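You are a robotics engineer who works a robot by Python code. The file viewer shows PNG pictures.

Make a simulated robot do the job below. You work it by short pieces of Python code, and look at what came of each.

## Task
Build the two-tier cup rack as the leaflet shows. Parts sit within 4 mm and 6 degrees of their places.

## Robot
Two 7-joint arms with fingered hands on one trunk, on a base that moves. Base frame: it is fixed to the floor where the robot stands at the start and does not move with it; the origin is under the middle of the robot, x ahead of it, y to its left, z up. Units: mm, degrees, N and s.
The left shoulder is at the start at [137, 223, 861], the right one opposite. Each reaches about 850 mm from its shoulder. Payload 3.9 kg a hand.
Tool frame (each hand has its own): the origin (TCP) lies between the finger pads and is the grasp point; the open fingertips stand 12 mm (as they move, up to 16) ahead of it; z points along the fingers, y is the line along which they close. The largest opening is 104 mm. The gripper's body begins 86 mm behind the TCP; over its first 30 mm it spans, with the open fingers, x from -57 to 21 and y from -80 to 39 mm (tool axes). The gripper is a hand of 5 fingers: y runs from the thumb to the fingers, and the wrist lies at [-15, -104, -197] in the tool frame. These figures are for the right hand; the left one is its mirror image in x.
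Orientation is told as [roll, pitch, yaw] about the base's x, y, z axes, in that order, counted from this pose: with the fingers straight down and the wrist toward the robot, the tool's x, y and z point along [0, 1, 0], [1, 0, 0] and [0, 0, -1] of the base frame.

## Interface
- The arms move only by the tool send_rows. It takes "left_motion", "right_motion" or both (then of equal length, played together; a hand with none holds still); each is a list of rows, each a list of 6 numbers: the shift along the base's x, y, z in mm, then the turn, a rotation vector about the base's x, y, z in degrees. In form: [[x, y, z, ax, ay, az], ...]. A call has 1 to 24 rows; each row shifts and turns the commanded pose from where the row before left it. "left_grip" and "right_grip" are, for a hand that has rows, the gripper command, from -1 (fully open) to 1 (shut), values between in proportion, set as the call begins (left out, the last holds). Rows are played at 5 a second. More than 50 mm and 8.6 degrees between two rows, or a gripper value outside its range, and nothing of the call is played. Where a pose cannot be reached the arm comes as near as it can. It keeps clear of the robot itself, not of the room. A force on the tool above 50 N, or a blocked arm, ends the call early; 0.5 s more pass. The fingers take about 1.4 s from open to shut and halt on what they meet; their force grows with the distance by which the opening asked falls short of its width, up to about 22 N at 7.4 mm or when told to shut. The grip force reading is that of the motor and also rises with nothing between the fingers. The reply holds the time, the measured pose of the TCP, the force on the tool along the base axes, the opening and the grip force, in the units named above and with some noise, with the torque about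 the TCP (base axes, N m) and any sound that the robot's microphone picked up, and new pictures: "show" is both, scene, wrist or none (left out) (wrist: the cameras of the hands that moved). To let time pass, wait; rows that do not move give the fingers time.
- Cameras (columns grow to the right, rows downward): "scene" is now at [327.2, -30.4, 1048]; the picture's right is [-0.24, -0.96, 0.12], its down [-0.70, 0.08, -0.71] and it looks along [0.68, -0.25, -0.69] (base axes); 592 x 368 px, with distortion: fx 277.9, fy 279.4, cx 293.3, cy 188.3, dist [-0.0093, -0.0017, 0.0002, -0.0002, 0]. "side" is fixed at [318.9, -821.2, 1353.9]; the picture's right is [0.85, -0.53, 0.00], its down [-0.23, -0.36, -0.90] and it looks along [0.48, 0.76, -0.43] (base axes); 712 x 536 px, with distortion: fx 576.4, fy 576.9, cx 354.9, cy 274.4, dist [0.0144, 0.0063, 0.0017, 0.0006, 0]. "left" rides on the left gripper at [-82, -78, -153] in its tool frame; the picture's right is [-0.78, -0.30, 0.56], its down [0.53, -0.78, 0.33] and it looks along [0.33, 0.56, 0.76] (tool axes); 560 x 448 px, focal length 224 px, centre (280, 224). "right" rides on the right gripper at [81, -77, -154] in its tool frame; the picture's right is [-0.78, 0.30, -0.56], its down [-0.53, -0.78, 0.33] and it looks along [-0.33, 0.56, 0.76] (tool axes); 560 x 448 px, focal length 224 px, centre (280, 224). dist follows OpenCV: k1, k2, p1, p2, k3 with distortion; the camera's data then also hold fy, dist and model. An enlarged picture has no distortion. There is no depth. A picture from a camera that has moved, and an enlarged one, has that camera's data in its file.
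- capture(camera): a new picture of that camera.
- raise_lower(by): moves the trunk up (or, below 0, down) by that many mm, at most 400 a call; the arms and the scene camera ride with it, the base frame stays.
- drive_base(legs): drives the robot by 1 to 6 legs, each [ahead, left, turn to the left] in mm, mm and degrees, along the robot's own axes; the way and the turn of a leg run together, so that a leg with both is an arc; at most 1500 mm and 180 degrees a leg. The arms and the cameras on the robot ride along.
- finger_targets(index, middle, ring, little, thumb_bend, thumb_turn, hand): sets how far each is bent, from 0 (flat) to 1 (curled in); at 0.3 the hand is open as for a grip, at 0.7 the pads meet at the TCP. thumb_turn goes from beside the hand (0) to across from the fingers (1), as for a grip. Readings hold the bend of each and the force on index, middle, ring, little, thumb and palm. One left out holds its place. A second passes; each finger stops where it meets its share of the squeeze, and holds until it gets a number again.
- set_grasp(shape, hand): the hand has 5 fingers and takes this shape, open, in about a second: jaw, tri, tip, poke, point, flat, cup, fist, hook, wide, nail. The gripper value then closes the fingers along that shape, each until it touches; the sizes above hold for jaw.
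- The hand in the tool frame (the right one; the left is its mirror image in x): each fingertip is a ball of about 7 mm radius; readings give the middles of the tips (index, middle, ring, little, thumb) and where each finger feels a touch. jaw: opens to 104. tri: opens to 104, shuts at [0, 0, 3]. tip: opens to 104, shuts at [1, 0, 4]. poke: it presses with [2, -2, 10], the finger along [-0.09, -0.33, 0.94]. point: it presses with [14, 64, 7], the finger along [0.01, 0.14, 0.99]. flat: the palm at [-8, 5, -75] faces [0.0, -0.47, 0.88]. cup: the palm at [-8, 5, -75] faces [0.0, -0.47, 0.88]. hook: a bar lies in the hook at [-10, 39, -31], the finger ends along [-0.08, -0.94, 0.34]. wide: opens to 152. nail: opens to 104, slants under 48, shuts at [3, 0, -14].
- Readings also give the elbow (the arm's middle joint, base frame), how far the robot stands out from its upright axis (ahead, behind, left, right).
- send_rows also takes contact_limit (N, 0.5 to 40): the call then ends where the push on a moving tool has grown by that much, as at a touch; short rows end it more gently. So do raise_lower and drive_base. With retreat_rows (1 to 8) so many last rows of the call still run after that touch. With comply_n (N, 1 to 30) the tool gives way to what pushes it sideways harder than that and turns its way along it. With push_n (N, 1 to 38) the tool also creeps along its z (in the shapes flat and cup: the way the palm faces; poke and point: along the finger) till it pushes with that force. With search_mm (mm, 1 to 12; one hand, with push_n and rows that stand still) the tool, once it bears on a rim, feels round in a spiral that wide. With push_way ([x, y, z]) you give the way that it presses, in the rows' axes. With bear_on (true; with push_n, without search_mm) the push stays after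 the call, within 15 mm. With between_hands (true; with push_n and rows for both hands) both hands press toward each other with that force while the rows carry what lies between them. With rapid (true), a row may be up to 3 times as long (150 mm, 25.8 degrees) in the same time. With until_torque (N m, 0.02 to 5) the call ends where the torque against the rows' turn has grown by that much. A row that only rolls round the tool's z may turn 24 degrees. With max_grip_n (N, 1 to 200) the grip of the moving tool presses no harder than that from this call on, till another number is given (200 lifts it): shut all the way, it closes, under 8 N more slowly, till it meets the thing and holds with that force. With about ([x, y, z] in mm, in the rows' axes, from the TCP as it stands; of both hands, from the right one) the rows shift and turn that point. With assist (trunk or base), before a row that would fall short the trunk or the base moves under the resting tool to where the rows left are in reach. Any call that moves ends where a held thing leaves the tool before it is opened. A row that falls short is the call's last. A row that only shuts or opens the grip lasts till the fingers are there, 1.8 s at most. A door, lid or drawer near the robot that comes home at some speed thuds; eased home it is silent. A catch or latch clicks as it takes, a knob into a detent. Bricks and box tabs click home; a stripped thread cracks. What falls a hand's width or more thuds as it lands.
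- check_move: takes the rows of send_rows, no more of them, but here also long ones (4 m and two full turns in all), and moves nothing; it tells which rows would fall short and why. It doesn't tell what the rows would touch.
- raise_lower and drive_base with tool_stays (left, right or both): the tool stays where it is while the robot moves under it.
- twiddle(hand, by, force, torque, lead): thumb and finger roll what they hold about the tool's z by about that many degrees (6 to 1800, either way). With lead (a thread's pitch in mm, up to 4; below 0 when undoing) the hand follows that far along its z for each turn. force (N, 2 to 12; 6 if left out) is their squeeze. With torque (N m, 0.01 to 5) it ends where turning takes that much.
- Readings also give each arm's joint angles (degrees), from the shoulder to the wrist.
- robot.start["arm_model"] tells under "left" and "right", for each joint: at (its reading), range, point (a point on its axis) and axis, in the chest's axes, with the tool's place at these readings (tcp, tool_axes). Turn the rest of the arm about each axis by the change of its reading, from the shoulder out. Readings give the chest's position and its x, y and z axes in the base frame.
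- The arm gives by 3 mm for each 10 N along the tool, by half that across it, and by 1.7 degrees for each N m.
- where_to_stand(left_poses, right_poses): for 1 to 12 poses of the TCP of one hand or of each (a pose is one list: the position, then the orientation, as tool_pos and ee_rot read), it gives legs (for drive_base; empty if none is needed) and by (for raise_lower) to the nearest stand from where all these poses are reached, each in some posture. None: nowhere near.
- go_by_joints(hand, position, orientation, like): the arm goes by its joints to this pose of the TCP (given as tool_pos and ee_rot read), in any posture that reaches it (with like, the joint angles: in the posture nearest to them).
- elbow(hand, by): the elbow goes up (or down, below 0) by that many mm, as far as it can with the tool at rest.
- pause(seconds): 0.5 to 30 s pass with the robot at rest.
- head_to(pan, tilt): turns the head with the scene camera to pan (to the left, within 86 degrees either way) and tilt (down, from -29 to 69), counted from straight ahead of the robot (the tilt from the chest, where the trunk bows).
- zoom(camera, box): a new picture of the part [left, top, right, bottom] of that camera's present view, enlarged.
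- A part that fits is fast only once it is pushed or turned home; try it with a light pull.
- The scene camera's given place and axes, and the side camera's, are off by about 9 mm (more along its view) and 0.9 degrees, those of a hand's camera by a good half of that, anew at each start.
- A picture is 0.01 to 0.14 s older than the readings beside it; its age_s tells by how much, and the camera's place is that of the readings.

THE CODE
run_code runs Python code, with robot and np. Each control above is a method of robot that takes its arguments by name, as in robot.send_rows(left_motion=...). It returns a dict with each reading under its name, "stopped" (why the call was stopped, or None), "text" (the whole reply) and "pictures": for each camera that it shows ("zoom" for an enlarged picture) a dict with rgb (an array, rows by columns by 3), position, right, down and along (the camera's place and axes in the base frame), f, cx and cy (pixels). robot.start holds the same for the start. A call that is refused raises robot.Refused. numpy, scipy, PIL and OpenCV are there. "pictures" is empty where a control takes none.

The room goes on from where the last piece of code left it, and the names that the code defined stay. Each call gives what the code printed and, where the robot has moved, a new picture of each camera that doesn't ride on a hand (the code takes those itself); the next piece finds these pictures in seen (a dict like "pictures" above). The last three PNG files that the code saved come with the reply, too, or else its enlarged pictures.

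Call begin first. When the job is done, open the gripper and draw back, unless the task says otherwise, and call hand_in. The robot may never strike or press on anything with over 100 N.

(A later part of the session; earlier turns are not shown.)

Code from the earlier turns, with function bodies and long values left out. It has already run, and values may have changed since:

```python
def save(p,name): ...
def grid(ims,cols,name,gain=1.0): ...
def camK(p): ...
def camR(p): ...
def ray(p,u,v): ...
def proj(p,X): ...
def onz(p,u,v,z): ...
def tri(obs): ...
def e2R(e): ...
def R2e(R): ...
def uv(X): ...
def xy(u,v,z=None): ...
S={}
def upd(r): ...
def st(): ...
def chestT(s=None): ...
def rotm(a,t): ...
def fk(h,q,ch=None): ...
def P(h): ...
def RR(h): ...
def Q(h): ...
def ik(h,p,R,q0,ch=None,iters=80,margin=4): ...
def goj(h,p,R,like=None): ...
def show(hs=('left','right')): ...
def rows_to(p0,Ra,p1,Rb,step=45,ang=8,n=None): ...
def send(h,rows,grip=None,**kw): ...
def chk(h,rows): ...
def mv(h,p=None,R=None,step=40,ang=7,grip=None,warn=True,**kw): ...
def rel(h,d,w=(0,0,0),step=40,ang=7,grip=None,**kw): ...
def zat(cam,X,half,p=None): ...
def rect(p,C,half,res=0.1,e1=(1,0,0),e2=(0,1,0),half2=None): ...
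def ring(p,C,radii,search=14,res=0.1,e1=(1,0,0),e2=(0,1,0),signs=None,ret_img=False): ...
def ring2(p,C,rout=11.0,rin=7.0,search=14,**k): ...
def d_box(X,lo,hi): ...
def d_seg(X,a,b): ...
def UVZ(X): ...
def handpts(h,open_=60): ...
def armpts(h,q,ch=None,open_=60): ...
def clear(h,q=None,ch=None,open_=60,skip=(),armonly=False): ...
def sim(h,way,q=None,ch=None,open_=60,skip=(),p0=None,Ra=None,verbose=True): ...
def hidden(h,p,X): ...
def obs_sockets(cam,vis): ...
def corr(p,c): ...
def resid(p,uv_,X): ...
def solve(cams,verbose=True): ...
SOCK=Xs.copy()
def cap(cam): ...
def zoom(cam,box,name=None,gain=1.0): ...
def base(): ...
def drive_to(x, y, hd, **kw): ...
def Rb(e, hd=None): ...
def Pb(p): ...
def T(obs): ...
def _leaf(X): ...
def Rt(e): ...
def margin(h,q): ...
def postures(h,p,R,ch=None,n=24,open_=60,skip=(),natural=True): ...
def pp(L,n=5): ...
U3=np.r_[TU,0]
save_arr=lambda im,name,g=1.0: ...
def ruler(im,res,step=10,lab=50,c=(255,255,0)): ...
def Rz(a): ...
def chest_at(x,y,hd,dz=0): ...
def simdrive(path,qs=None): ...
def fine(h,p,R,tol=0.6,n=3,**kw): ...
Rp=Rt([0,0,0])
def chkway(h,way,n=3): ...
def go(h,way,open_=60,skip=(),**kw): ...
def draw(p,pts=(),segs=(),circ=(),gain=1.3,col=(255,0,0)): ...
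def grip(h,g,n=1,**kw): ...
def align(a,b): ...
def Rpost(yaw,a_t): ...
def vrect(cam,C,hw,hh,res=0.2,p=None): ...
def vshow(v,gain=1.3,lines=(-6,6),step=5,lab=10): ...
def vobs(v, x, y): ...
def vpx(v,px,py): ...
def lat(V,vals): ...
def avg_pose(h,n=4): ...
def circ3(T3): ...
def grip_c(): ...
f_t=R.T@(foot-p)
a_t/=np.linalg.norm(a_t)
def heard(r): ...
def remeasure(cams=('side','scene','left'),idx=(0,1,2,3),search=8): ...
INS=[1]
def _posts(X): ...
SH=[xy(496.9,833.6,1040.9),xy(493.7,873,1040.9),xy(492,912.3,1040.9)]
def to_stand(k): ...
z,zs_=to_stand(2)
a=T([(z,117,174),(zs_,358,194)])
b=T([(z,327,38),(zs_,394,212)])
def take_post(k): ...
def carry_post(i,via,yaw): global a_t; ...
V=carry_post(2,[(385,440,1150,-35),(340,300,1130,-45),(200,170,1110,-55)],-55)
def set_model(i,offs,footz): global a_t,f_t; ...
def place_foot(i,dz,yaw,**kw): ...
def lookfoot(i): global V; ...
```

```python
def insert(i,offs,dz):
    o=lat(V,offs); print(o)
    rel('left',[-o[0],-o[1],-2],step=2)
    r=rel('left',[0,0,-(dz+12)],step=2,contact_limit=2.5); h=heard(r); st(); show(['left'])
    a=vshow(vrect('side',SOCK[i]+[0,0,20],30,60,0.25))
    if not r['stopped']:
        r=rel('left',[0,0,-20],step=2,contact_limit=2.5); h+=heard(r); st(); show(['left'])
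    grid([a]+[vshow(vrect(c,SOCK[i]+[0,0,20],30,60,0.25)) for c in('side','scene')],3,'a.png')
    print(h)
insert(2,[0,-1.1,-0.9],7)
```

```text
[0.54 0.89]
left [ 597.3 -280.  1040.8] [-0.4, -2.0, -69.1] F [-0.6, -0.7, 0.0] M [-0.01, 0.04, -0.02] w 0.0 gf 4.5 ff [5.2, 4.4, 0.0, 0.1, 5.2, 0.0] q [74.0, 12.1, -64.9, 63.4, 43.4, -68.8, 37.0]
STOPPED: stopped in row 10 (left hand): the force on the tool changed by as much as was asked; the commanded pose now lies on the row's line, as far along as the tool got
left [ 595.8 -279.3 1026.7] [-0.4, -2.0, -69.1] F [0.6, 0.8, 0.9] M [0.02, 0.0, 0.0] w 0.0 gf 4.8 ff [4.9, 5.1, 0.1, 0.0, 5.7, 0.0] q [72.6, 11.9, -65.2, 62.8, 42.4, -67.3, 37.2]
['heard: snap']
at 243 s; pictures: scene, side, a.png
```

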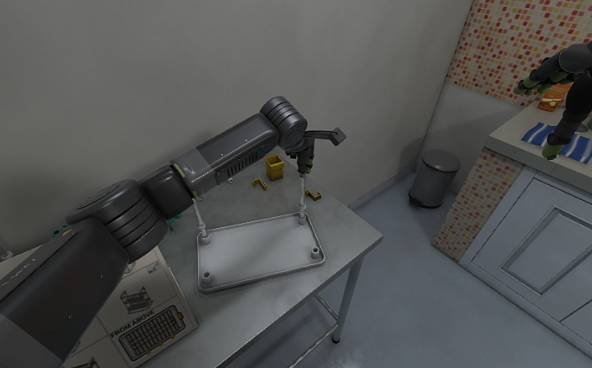

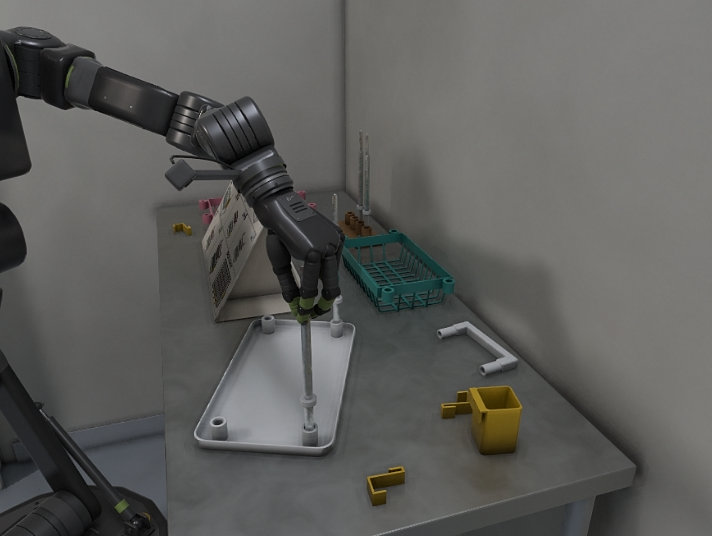

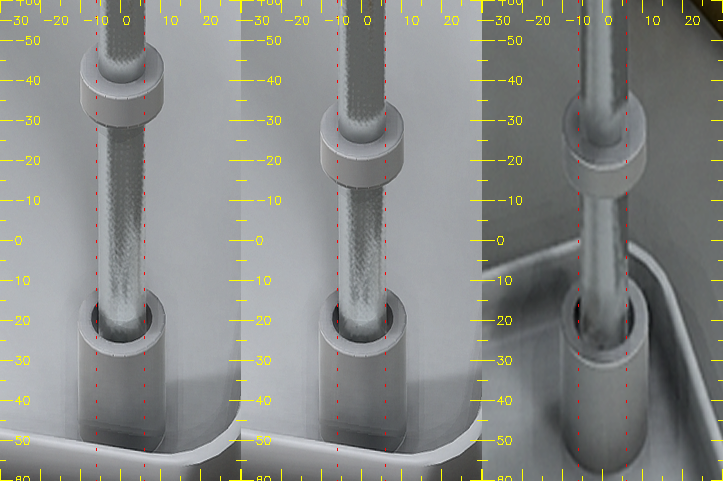

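```python
grip('left',0.2); st()
mv('left',P('left')+[0,0,110],Rt([0,0,-55]),warn=False); INS.append(2)
way=[(xy(300,300,1175),Rt([0,0,-45])),(xy(360,480,1180),Rt([0,0,-35]))]
sim('left',way,open_=28); go('left',way,open_=28)
z,zs_=to_stand(1)
```

```text
sim left err 0.0 q [ 76.  55. -48.  87.  59. -88.  30.] {'leaflet': (90, 4), 'posts': (46, 23)}
 at [ 300.  298. 1176.] elbow [ 169.  652. 1244.] {}
 at [ 361.  481. 1179.] elbow [ 176.  797. 1234.] {}
sim left err 0.001 q [ 58.  90. -48.  65.  73. -64.  21.] {'wall': (39, 23), 'leaflet': (88, 4), 'posts': (105, 27)}
check: every row is in reach
 at [ 360.  480. 1169.] elbow [ 174.  800. 1229.] {}
 at [ 400.  700. 1180.] elbow [ 111.  951. 1265.] {}
 at [ 477.  873. 1160.] elbow [  91.  973. 1276.] {'wall': (56, 23)}
 at [ 494.  874. 1118.] elbow [  97.  966. 1272.] {'wall': (39, 25)}
left [1070.7  335.7 1119.1] [-0.3, 0.2, -14.1] F [0.7, 0.1, 0.4] M [0.03, 0.0, -0.02] w 42.3 gf 0.1 ff [0.0, 0.0, 0.0, 0.1, 0.0, 0.0] q [54.6, 89.2, -44.1, 64.0, 72.8, -64.3, 20.4]
at 258 s; pictures: scene, side, a.png
```

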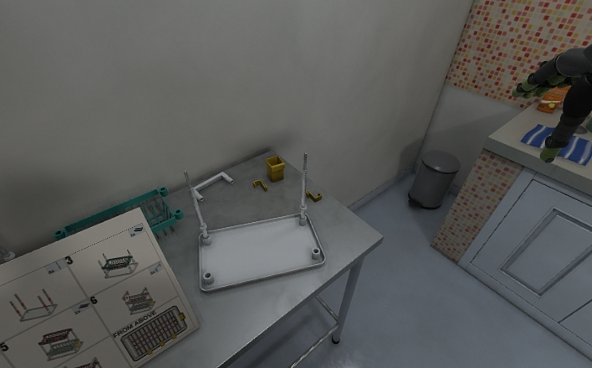

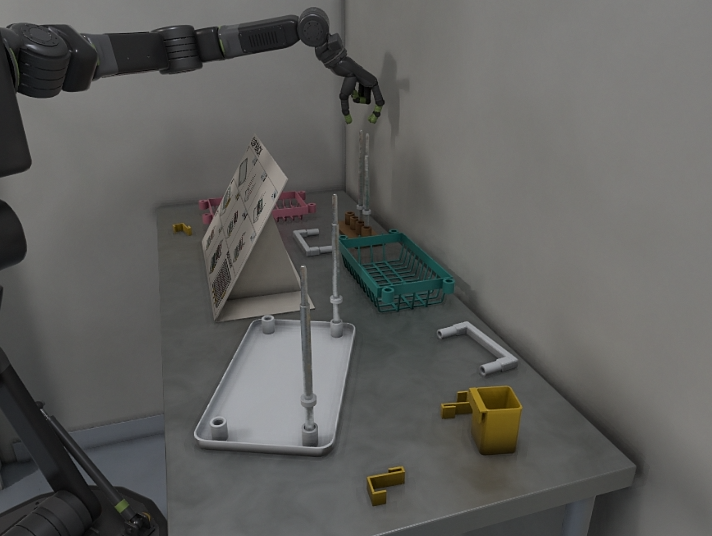

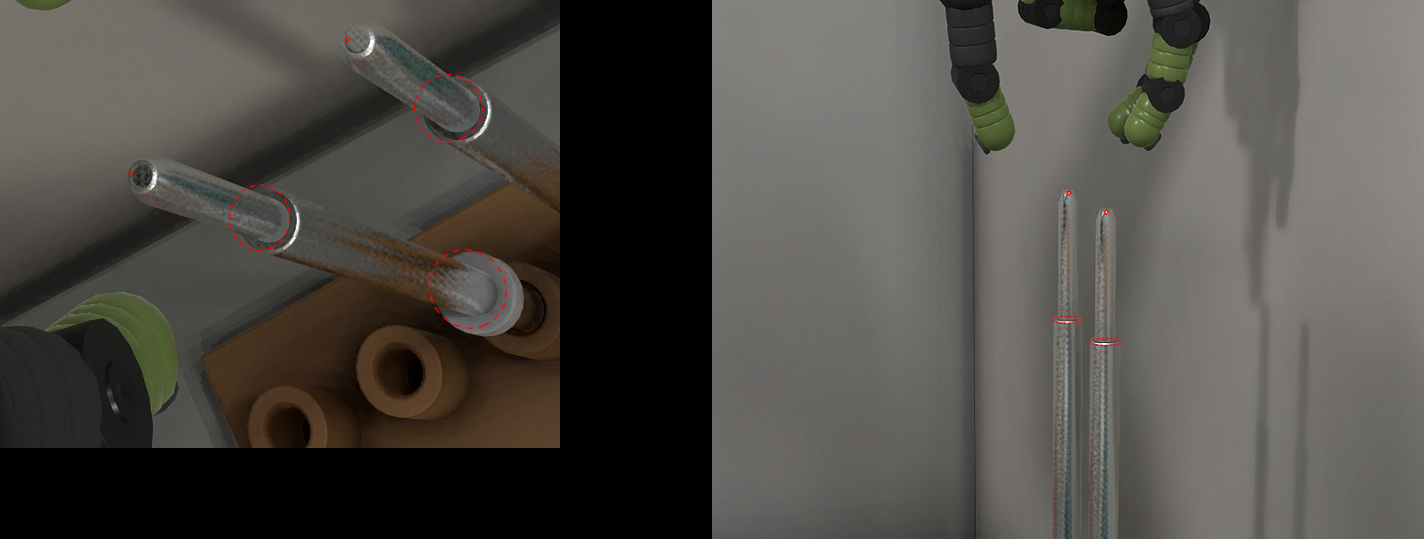

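```python
a=T([(z,143,176),(zs_,356,192)]); b=T([(z,358,39),(zs_,394,212)]); print(a,b)
SH[1][:2]=(a[0][:2]+SH[1][:2])/2; SH[0][:2]=(b[0][:2]+SH[0][:2])/2
if take_post(1):
    import shutil; shutil.copy('a.png','b.png')
    V=carry_post(3,[(385,440,1150,-35),(340,310,1140,-45),(200,280,1130,-55),(80,215,1115,-65)],-65)
```

```text
(array([1070.9,  333.2, 1091.7]), array([ 494.1,  872. , 1091.7]), [0.3, 0.3]) (array([1063.1,  293.8, 1091.3]), array([ 496.2,  832. , 1091.3]), [0.2, 0.2])
[-0.53 -0.5  -0.2 ]
left [1071.7  333.5 1033.3] [0.2, 0.0, -14.1] F [-0.1, 0.3, 0.0] M [0.02, 0.01, -0.03] w 5.1 gf 6.7 ff [3.2, 2.1, 0.0, 0.0, 5.0, 0.1] q [44.9, 89.7, -52.3, 64.8, 77.4, -48.8, 25.9]
[[-8.5, 8.8, 4.6], [9.5, 7.1, 2.8], [24.3, -5.2, -65.5], [36.3, -5.6, -69.9], [-0.1, -9.6, 1.7]] [[-4.2, 6.3, 3.3], [5.1, 4.1, 3.7], None, None, [-0.5, -3.6, 3.1]]
left [1070.7  336.9 1050.9] [0.2, 0.0, -14.1] F [-0.2, 0.5, -0.7] M [-0.02, -0.04, 0.02] w 4.3 gf 7.3 ff [3.8, 2.6, 0.0, 0.0, 5.7, 0.0] q [46.0, 90.4, -50.8, 65.1, 77.3, -51.2, 24.8]
left [1070.6  334.6 1081.6] [0.1, 0.0, -14.6] F [0.1, -0.3, -0.6] M [0.0, 0.04, -0.01] w 4.4 gf 6.8 ff [4.2, 3.2, 0.0, 0.0, 5.6, 0.1] q [48.8, 90.5, -47.4, 65.3, 76.1, -56.6, 22.7]
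sim left err 0.0 q [ 68.  13. -58.  89.  41. -86.  39.] {'wall': (48, 17), 'leaflet': (68, 4), 'posts': (73, 27)}
check: every row is in reach
 at [ 480.  881. 1136.] elbow [  84.  980. 1286.] {'wall': (56, 16)}
 at [ 405.  871. 1139.] elbow [  28. 1023. 1328.] {}
 at [ 401.  650. 1151.] elbow [ 130.  923. 1247.] {}
 at [ 384.  441. 1148.] elbow [ 177.  761. 1218.] {}
 at [ 338.  308. 1144.] elbow [ 164.  654. 1226.] {}
 at [ 199.  280. 1126.] elbow [ 161.  654. 1198.] {}
 at [  84.  218. 1118.] elbow [ 130.  586. 1197.] {}
 at [  72.  208. 1077.] elbow [ 123.  587. 1168.] {}
left [ 499.  -206.5 1077.4] [0.0, 0.0, -79.4] F [-0.2, -0.5, -0.5] M [-0.01, 0.01, 0.0] w 3.4 gf 6.7 ff [4.7, 3.5, 0.0, 0.1, 5.5, 0.0] q [70.9, 15.7, -61.7, 90.3, 44.8, -84.4, 41.5]
[[-5.2, 5.5, 3.9], [4.5, 2.8, 3.4], None, None, [-0.1, -3.9, 3.8]]
at 290 s; pictures: scene, side, b.png, a.png
```

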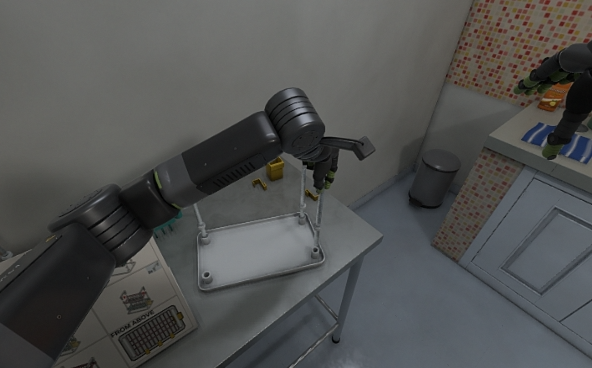

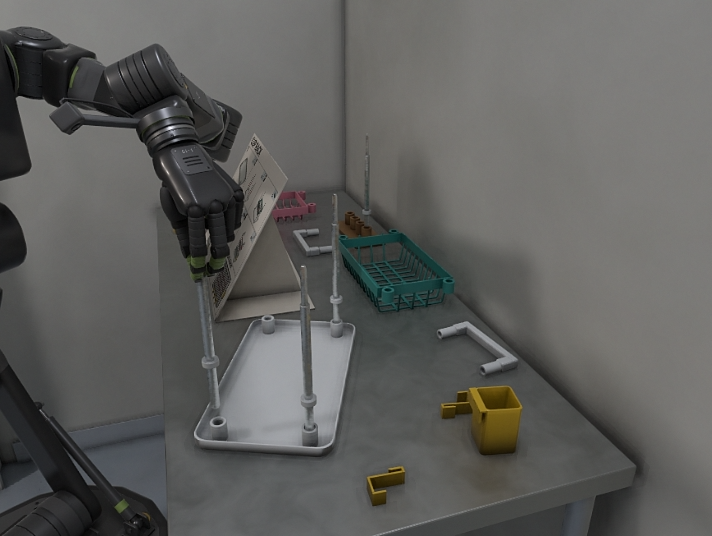

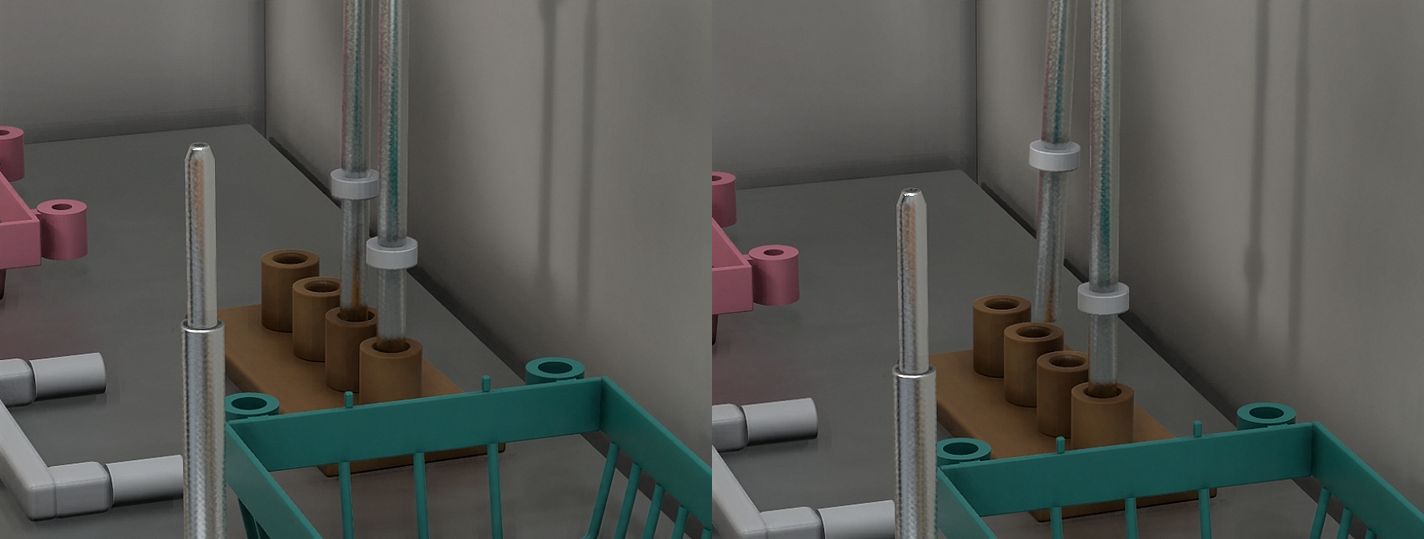

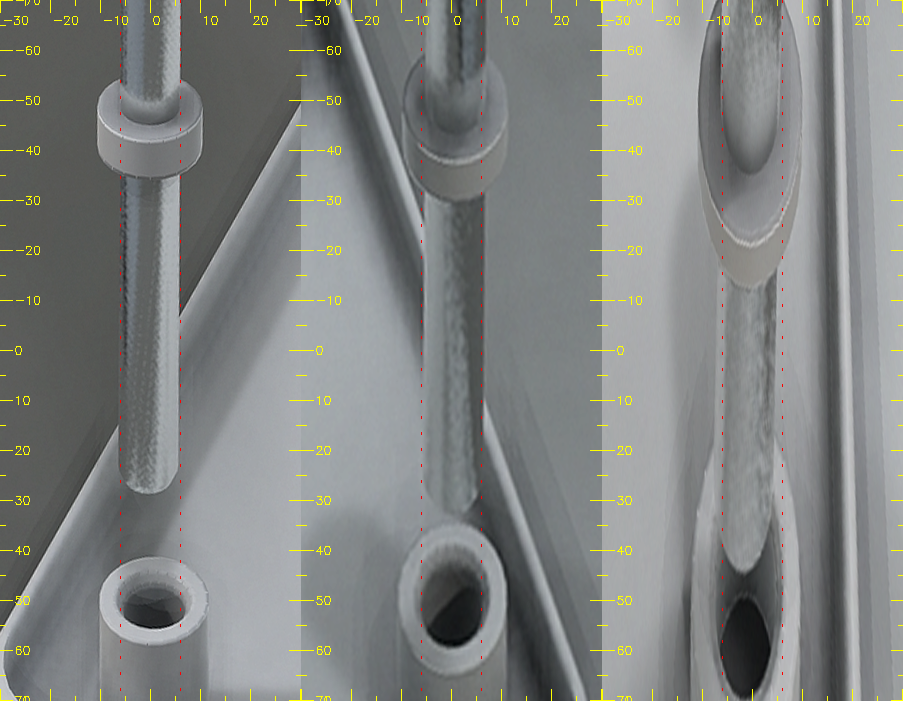

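```python
set_model(3,[-1.0,0,0],P('left')[2]-202)
place_foot(3,7,-65); lookfoot(3); print(clear('left',open_=12))
```

```text
off [-0.7   0.68] f_t [ -1.35  -2.5  202.  ] tilt [ 0.56 -1.23]
foot off [-0.95 -0.56  6.93] tilt [-0.07 -0.03]
{'table': (226, 24), 'wall': (378, 4), 'wallL': (502, 0), 'leaflet': (76, 4), 'stand': (378, 4), 'posts': (81, 26)}
at 294 s; pictures: scene, side, a.png
```

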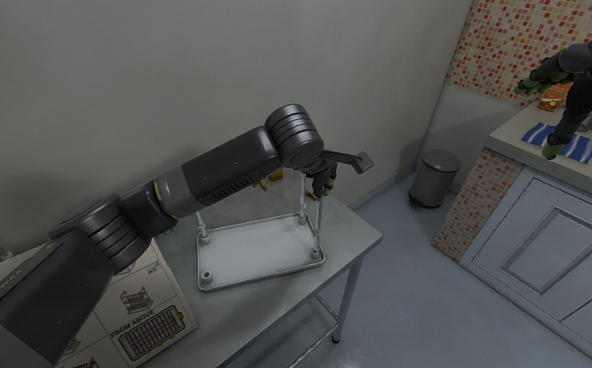

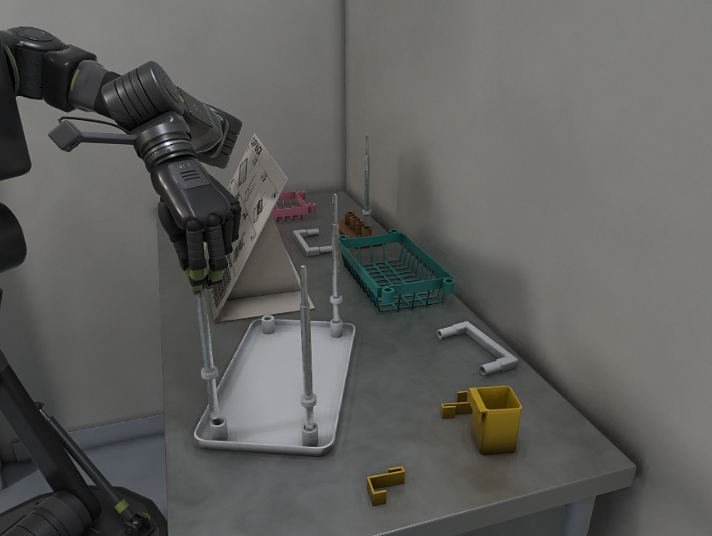

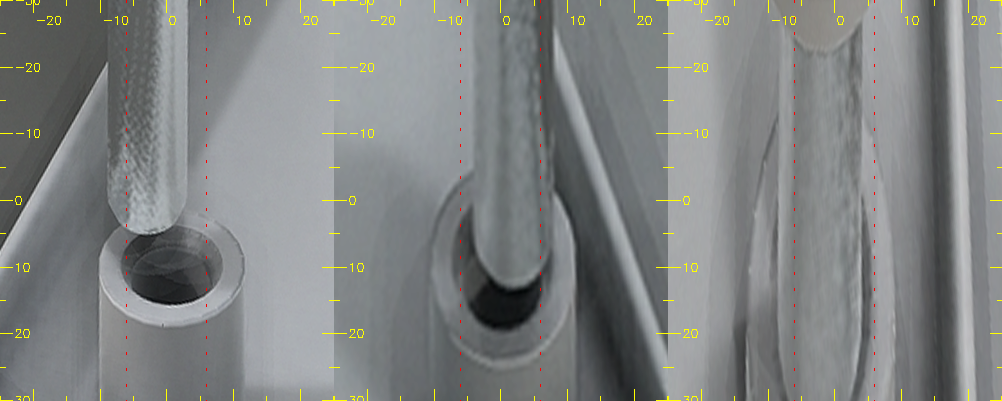

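```python
o=lat(V,[-3.6,1.3,0]); print(o)
rel('left',[-o[0],-o[1],-2],step=1.5); upd(robot.pause(seconds=1.5)); lookfoot(3)
```

```text
[-3.    2.24]
at 297 s; pictures: scene, side, a.png
```

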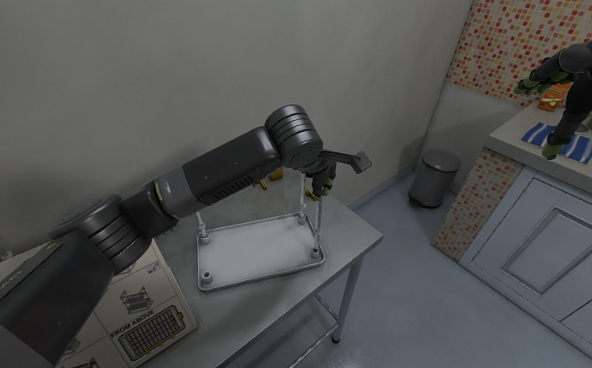

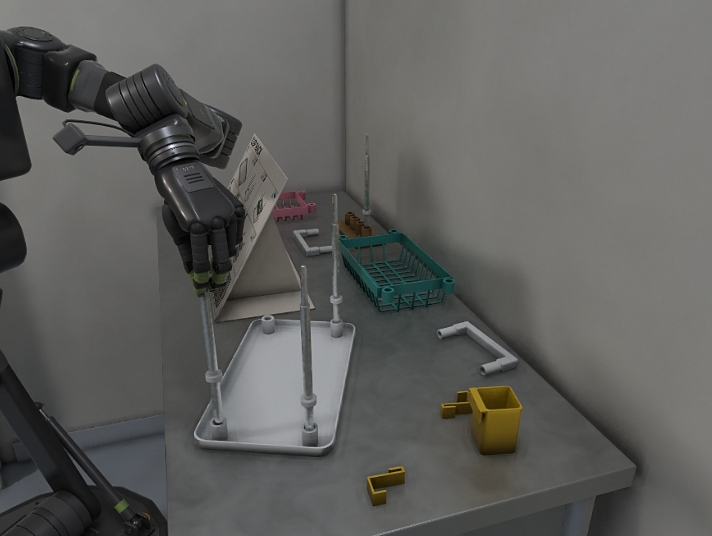

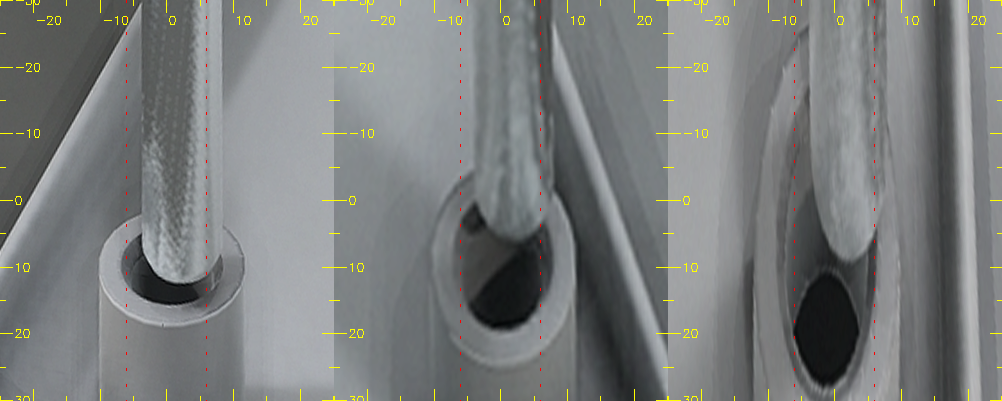

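```python
print([v['e'] for v in V])
insert(3,[1.2,0.8,2.6],3)
```

```text
[array([ 0.96, -0.27,  0.  ]), array([-0.87, -0.49,  0.  ]), array([-0.55, -0.83,  0.  ])]
[ 0.5  -3.17]
left [ 498.7 -201.6 1041. ] [0.2, -1.3, -78.9] F [0.8, 0.7, 0.2] M [-0.04, -0.01, 0.03] w 4.0 gf 7.1 ff [4.5, 3.4, 0.0, 0.0, 5.4, 0.0] q [66.7, 17.0, -63.5, 92.4, 40.2, -81.1, 43.4]
STOPPED: stopped in row 10 (left hand): the force on the tool changed by as much as was asked; the commanded pose now lies on the row's line, as far along as the tool got
left [ 497.5 -202.  1027.2] [0.2, -1.3, -78.9] F [0.2, -0.2, 1.5] M [0.0, -0.02, 0.0] w 4.1 gf 6.9 ff [4.8, 4.1, 0.0, 0.0, 5.6, 0.1] q [65.2, 17.0, -64.1, 91.7, 38.9, -79.5, 43.4]
['heard: snap']
at 303 s; pictures: scene, side, a.png
```

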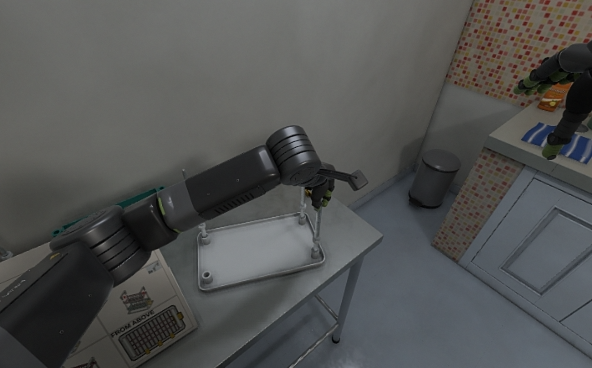

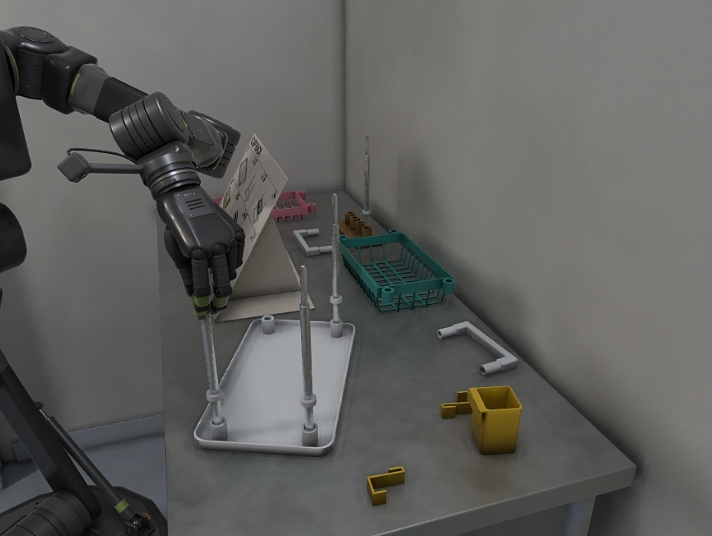

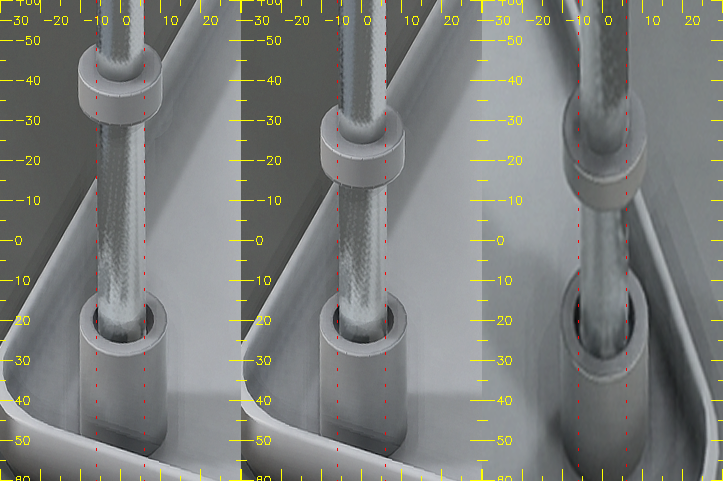

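```python
grip('left',0.2); st()
mv('left',P('left')+[0,0,120],Rt([0,0,-65]),warn=False); INS.append(3)
way=[(xy(220,300,1175),Rt([0,0,-55])),(xy(360,480,1180),Rt([0,0,-35]))]
sim('left',way,open_=28); go('left',way,open_=28)
z,zs_=to_stand(0)
```

```text
sim left err 0.0 q [ 73.  53. -42.  87.  56. -91.  29.] {'leaflet': (76, 4), 'posts': (55, 23)}
 at [ 222.  301. 1175.] elbow [ 165.  652. 1219.] {}
 at [ 357.  482. 1183.] elbow [ 175.  794. 1222.] {}
sim left err 0.001 q [ 54.  85. -39.  67.  66. -69.  25.] {'wall': (38, 24), 'leaflet': (78, 4), 'posts': (104, 27)}
check: every row is in reach
 at [ 358.  480. 1168.] elbow [ 175.  796. 1217.] {}
 at [ 400.  697. 1178.] elbow [ 112.  950. 1260.] {}
 at [ 477.  835. 1158.] elbow [ 101.  963. 1265.] {'wall': (58, 26)}
 at [ 495.  830. 1121.] elbow [ 112.  952. 1253.] {'wall': (39, 23)}
left [1063.8  295.6 1119.8] [0.1, 0.4, -14.5] F [-0.6, 0.2, -1.0] M [0.03, 0.02, -0.03] w 42.4 gf 0.2 ff [0.0, 0.0, 0.1, 0.0, 0.0, 0.0] q [51.4, 84.4, -35.3, 66.3, 65.5, -69.6, 24.0]
at 318 s; pictures: scene, side, a.png
```

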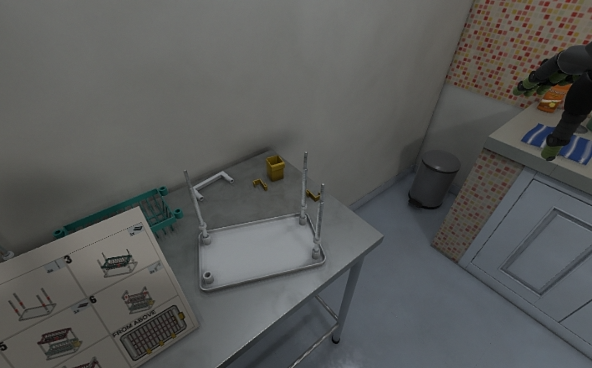

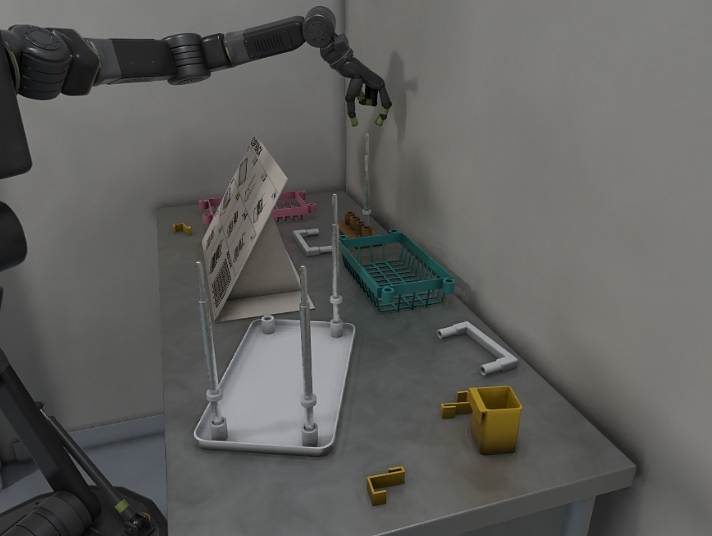

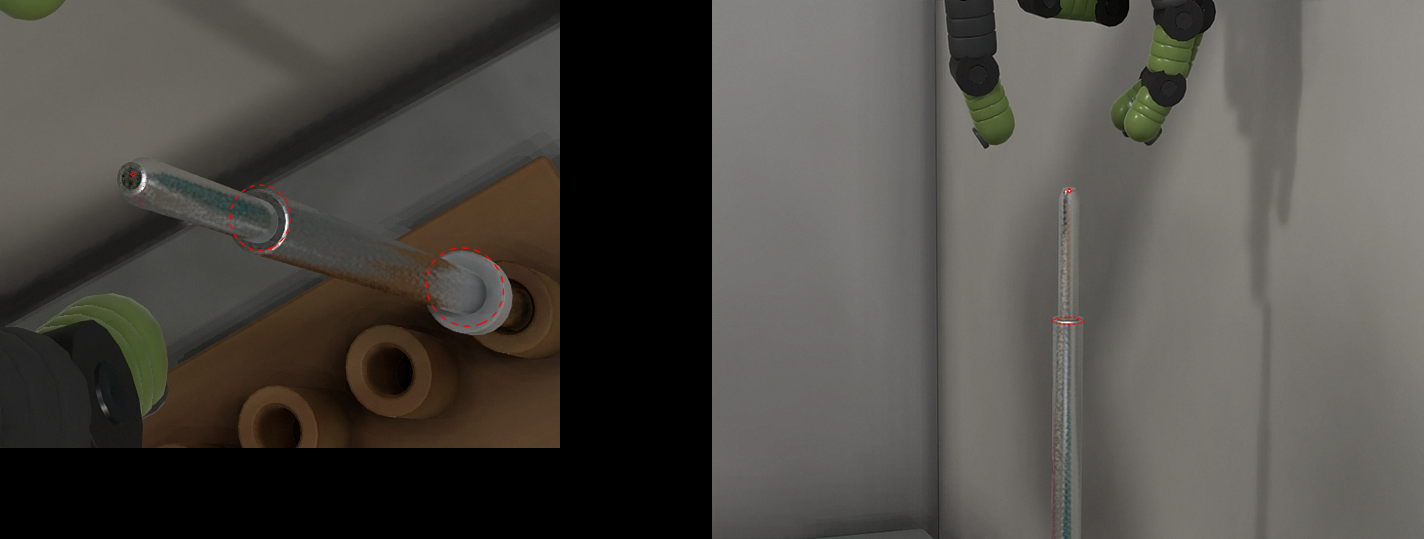

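```python
r=upd(robot.elbow(hand='left',by=45)); st(); print(uv(S['left_elbow']),Q('left'))
if take_post(0):
    shutil.copy('a.png','b.png')
    r=upd(robot.head_to(pan=20,tilt=45))
    V=carry_post(0,[(385,440,1150,-35),(345,320,1140,-45),(220,330,1135,-55),(184,465,1125,-55)],-55)
```

```text
[ 107.73  952.12 1292.5 ] [ 147.    84.5 -143.6   66.5   76.9  -61.5   27.6]
[ 0.52  1.14 -0.9 ]
left [1063.3  296.  1031.8] [0.2, 0.4, -14.6] F [0.4, 0.5, 0.5] M [-0.04, 0.01, -0.01] w 4.8 gf 6.9 ff [3.3, 3.8, 0.1, 0.0, 5.9, 0.0] q [129.3, 85.6, -140.2, 67.6, 77.5, -48.3, 32.7]
[[-8.7, 6.5, 3.6], [9.3, 10.1, 3.8], [24.3, -5.8, -65.4], [36.8, -4.8, -70.3], [0.0, -11.0, 3.7]] [[-4.2, 5.1, 3.5], [5.1, 5.6, 4.1], None, None, [0.1, -4.5, 2.7]]
left [1062.   295.3 1048.5] [0.2, 0.4, -14.6] F [-0.1, 1.4, -0.3] M [0.01, -0.01, 0.0] w 5.2 gf 7.2 ff [3.5, 4.5, 0.0, 0.0, 6.4, 0.0] q [132.1, 86.3, -138.2, 67.9, 76.3, -52.4, 31.1]
left [1059.8  296.2 1082.9] [0.2, 0.4, -14.6] F [0.5, -0.4, -1.7] M [0.06, 0.01, -0.01] w 5.4 gf 6.7 ff [4.0, 4.2, 0.0, 0.0, 6.2, 0.0] q [134.9, 86.8, -134.3, 68.3, 74.7, -58.3, 29.1]
sim left err 0.0 q [ 130.   62. -134.  123.   69.  -50.   57.] {'wall': (49, 17), 'leaflet': (43, 26), 'posts': (69, 26)}
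check: every row is in reach
 at [ 479.  840. 1132.] elbow [  95.  968. 1267.] {'wall': (57, 16)}
 at [ 404.  834. 1138.] elbow [  60.  998. 1223.] {}
 at [ 400.  648. 1153.] elbow [ 120.  936. 1302.] {}
 at [ 384.  438. 1152.] elbow [ 167.  781. 1360.] {}
 at [ 350.  320. 1139.] elbow [ 166.  687. 1350.] {}
 at [ 218.  331. 1134.] elbow [ 161.  728. 1373.] {}
 at [ 183.  467. 1125.] elbow [ 149.  860. 1346.] {}
 at [ 186.  468. 1079.] elbow [ 156.  858. 1333.] {'leaflet': (44, 26)}
left [ 673.3   17.3 1079. ] [-0.2, 0.2, -69.3] F [-0.1, -0.2, -1.3] M [-0.02, 0.01, -0.01] w 5.0 gf 6.7 ff [3.6, 5.1, 0.1, 0.1, 5.7, 0.0] q [119.7, 65.8, -122.9, 122.4, 67.5, -53.8, 54.2]
[[-4.1, 4.6, 3.5], [5.7, 6.7, 3.9], None, None, [-0.5, -3.8, 3.1]]
at 356 s; pictures: scene, side, b.png, a.png
```

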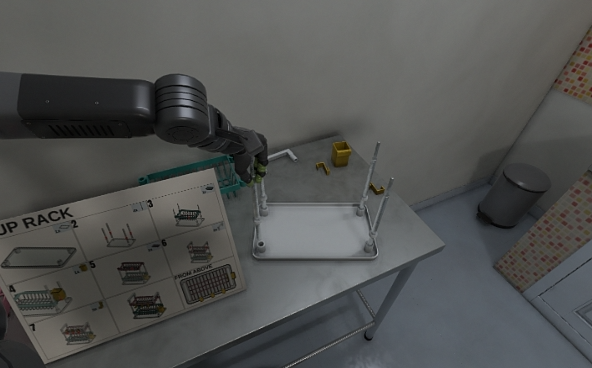

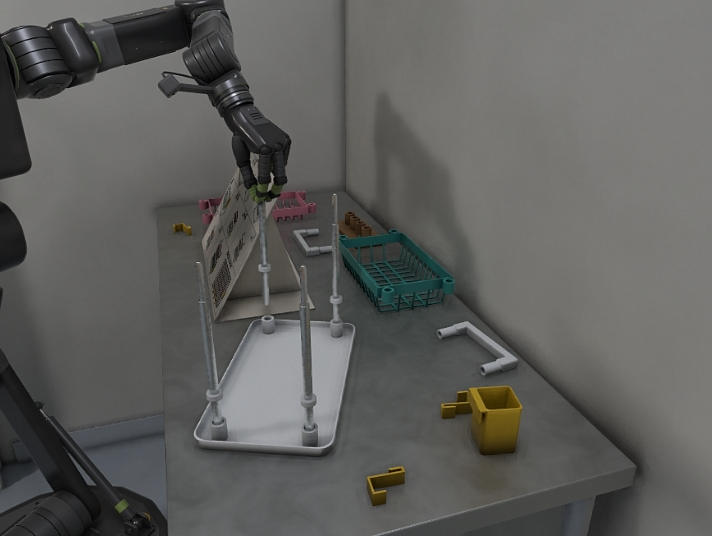

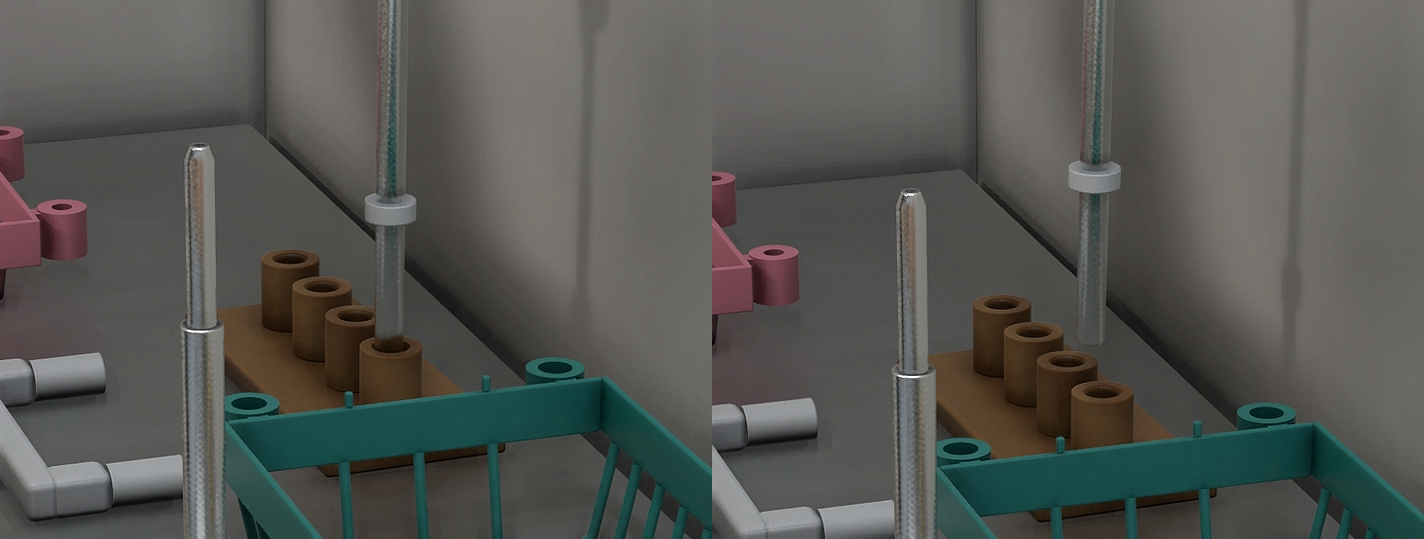

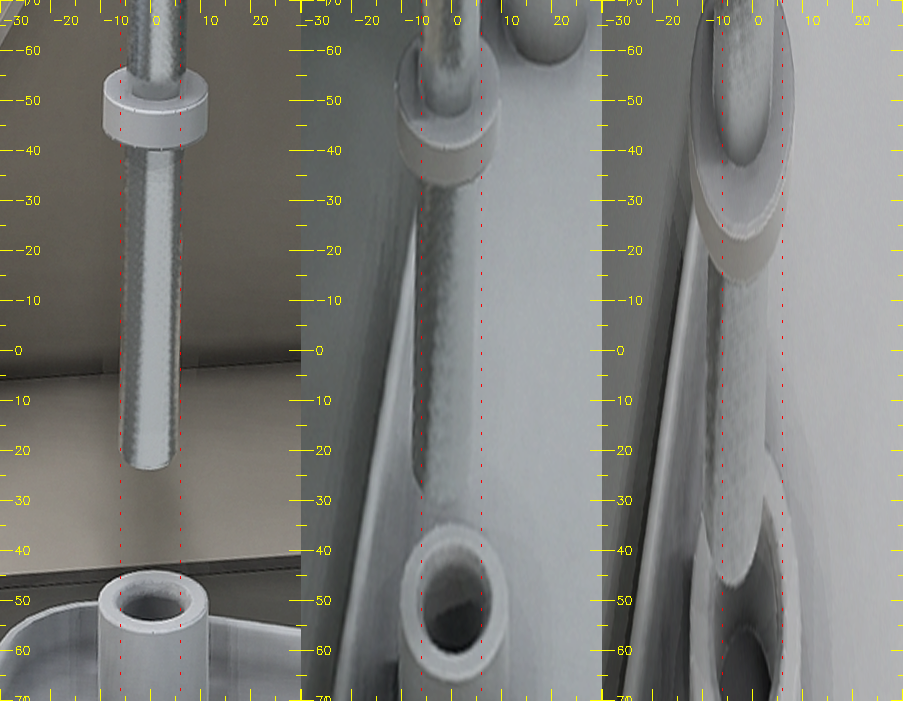

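```python
sim('left',[(SOCK[0]+[0,0,174],RR('left'))],open_=28)
set_model(0,[-1.0,-2.6,-2.7],P('left')[2]-202)
place_foot(0,5,-55); lookfoot(0); print(clear('left',open_=12))
```

```text
sim left err 0.0 q [ 112.   65. -126.  122.   57.  -49.   61.] {'leaflet': (39, 15), 'posts': (66, 26)}
off [0.1  2.86] f_t [  1.84  -4.93 202.01] tilt [ 0.76 -2.06]
foot off [-0.34 -0.2   5.79] tilt [-0.27  0.12]
{'table': (227, 24), 'wall': (334, 17), 'wallL': (385, 4), 'leaflet': (38, 26), 'stand': (336, 4), 'posts': (87, 17)}
at 361 s; pictures: scene, side, a.png
```

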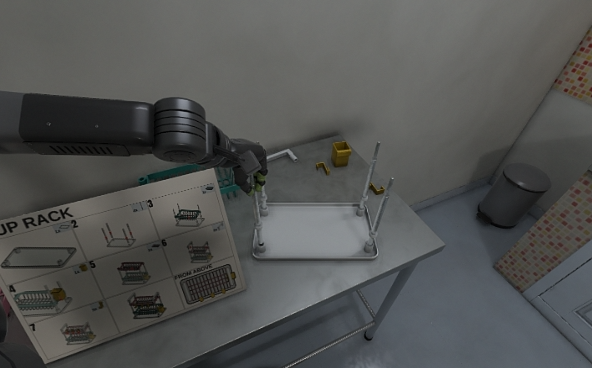

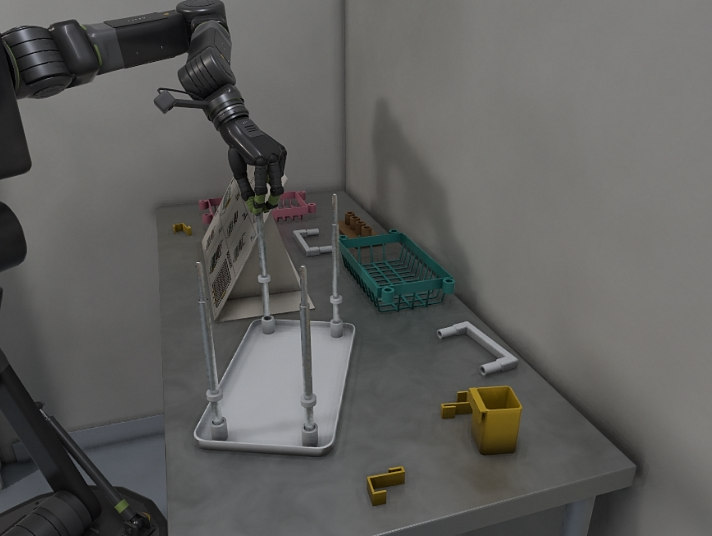

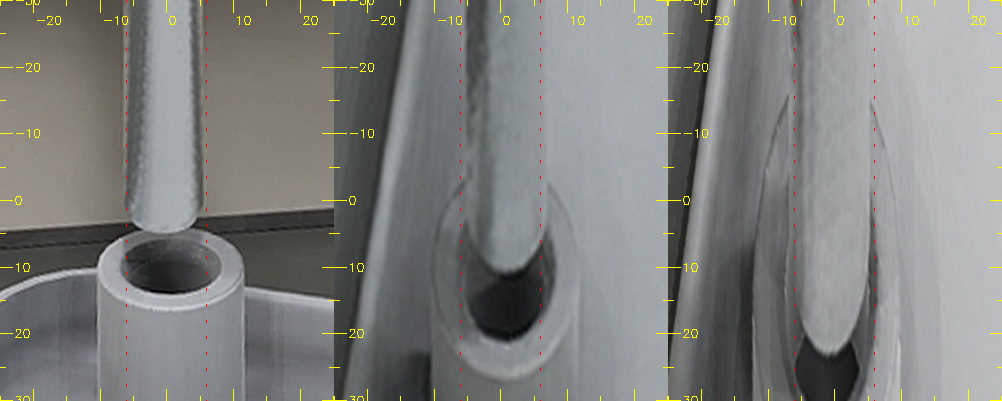

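```python
insert(0,[-1.0,0,0.6],5)
```

```text
[-1.01  0.16]
left [ 670.1   20.5 1042.7] [0.0, -2.2, -69.3] F [0.1, -0.9, -1.0] M [0.03, -0.02, -0.02] w 5.0 gf 7.1 ff [3.6, 5.1, 0.0, 0.1, 5.7, 0.1] q [113.5, 67.4, -123.9, 125.0, 55.5, -50.4, 61.0]
STOPPED: stopped in row 10 (left hand): the force on the tool changed by as much as was asked; the commanded pose now lies on the row's line, as far along as the tool got
left [ 669.    21.3 1025.6] [0.0, -2.2, -69.3] F [0.2, 0.2, 1.1] M [-0.02, 0.0, -0.01] w 5.3 gf 6.9 ff [3.8, 5.6, 0.0, 0.0, 5.9, 0.0] q [110.4, 66.9, -124.0, 124.5, 51.9, -49.1, 63.2]
['heard: snap']
at 367 s; pictures: scene, side, a.png
```

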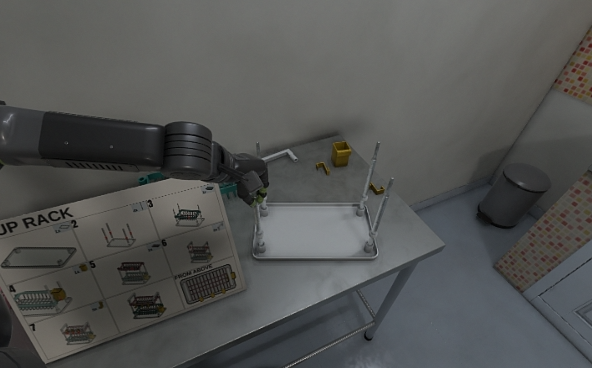

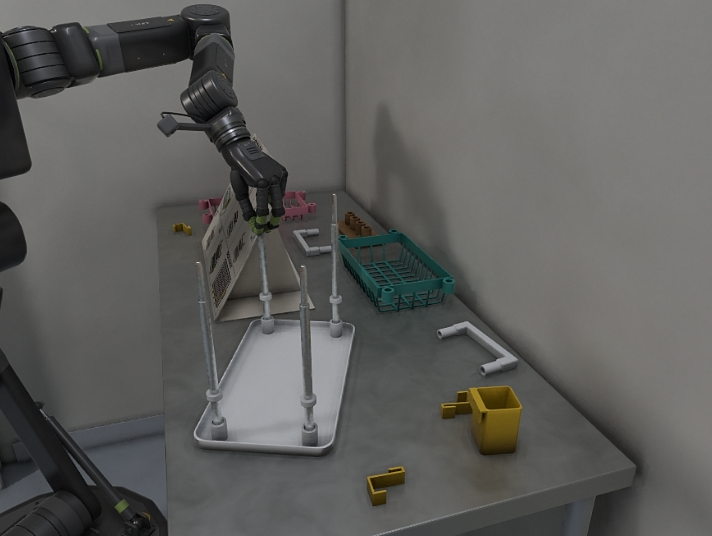

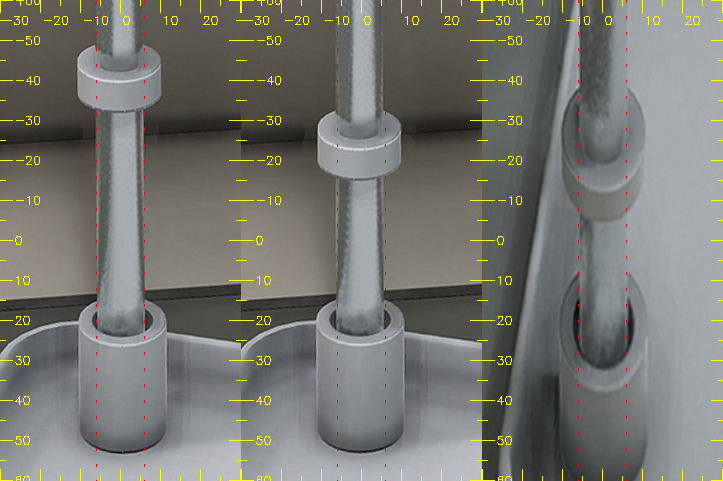

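```python
grip('left',0.2); st()
mv('left',P('left')+[0,0,150],Rt([0,0,-55]),warn=False); INS.append(0)
way=[(xy(230,400,1200),Rt([0,0,-55]))]
sim('left',way,open_=28); go('left',way,open_=28); st()
ims=[];VT={}
for cam in('side','scene','left'):
    for i in range(4):
        w=cap(cam); u_,v_=proj(w,SOCK[i]+[0,0,210])[0]
        v=vrect(cam,SOCK[i]+[0,0,210],20,35,0.2); VT[cam,i]=v; ims.append(vshow(v,lines=(-4,4)))
grid(ims,4,'a.png')
```

```text
sim left err 0.0 q [ 124.   52. -112.  100.   88.  -61.   39.] {'posts': (81, 27)}
 at [ 230.  401. 1198.] elbow [ 158.  795. 1382.] {}
at 373 s; pictures: scene, side, a.png
```

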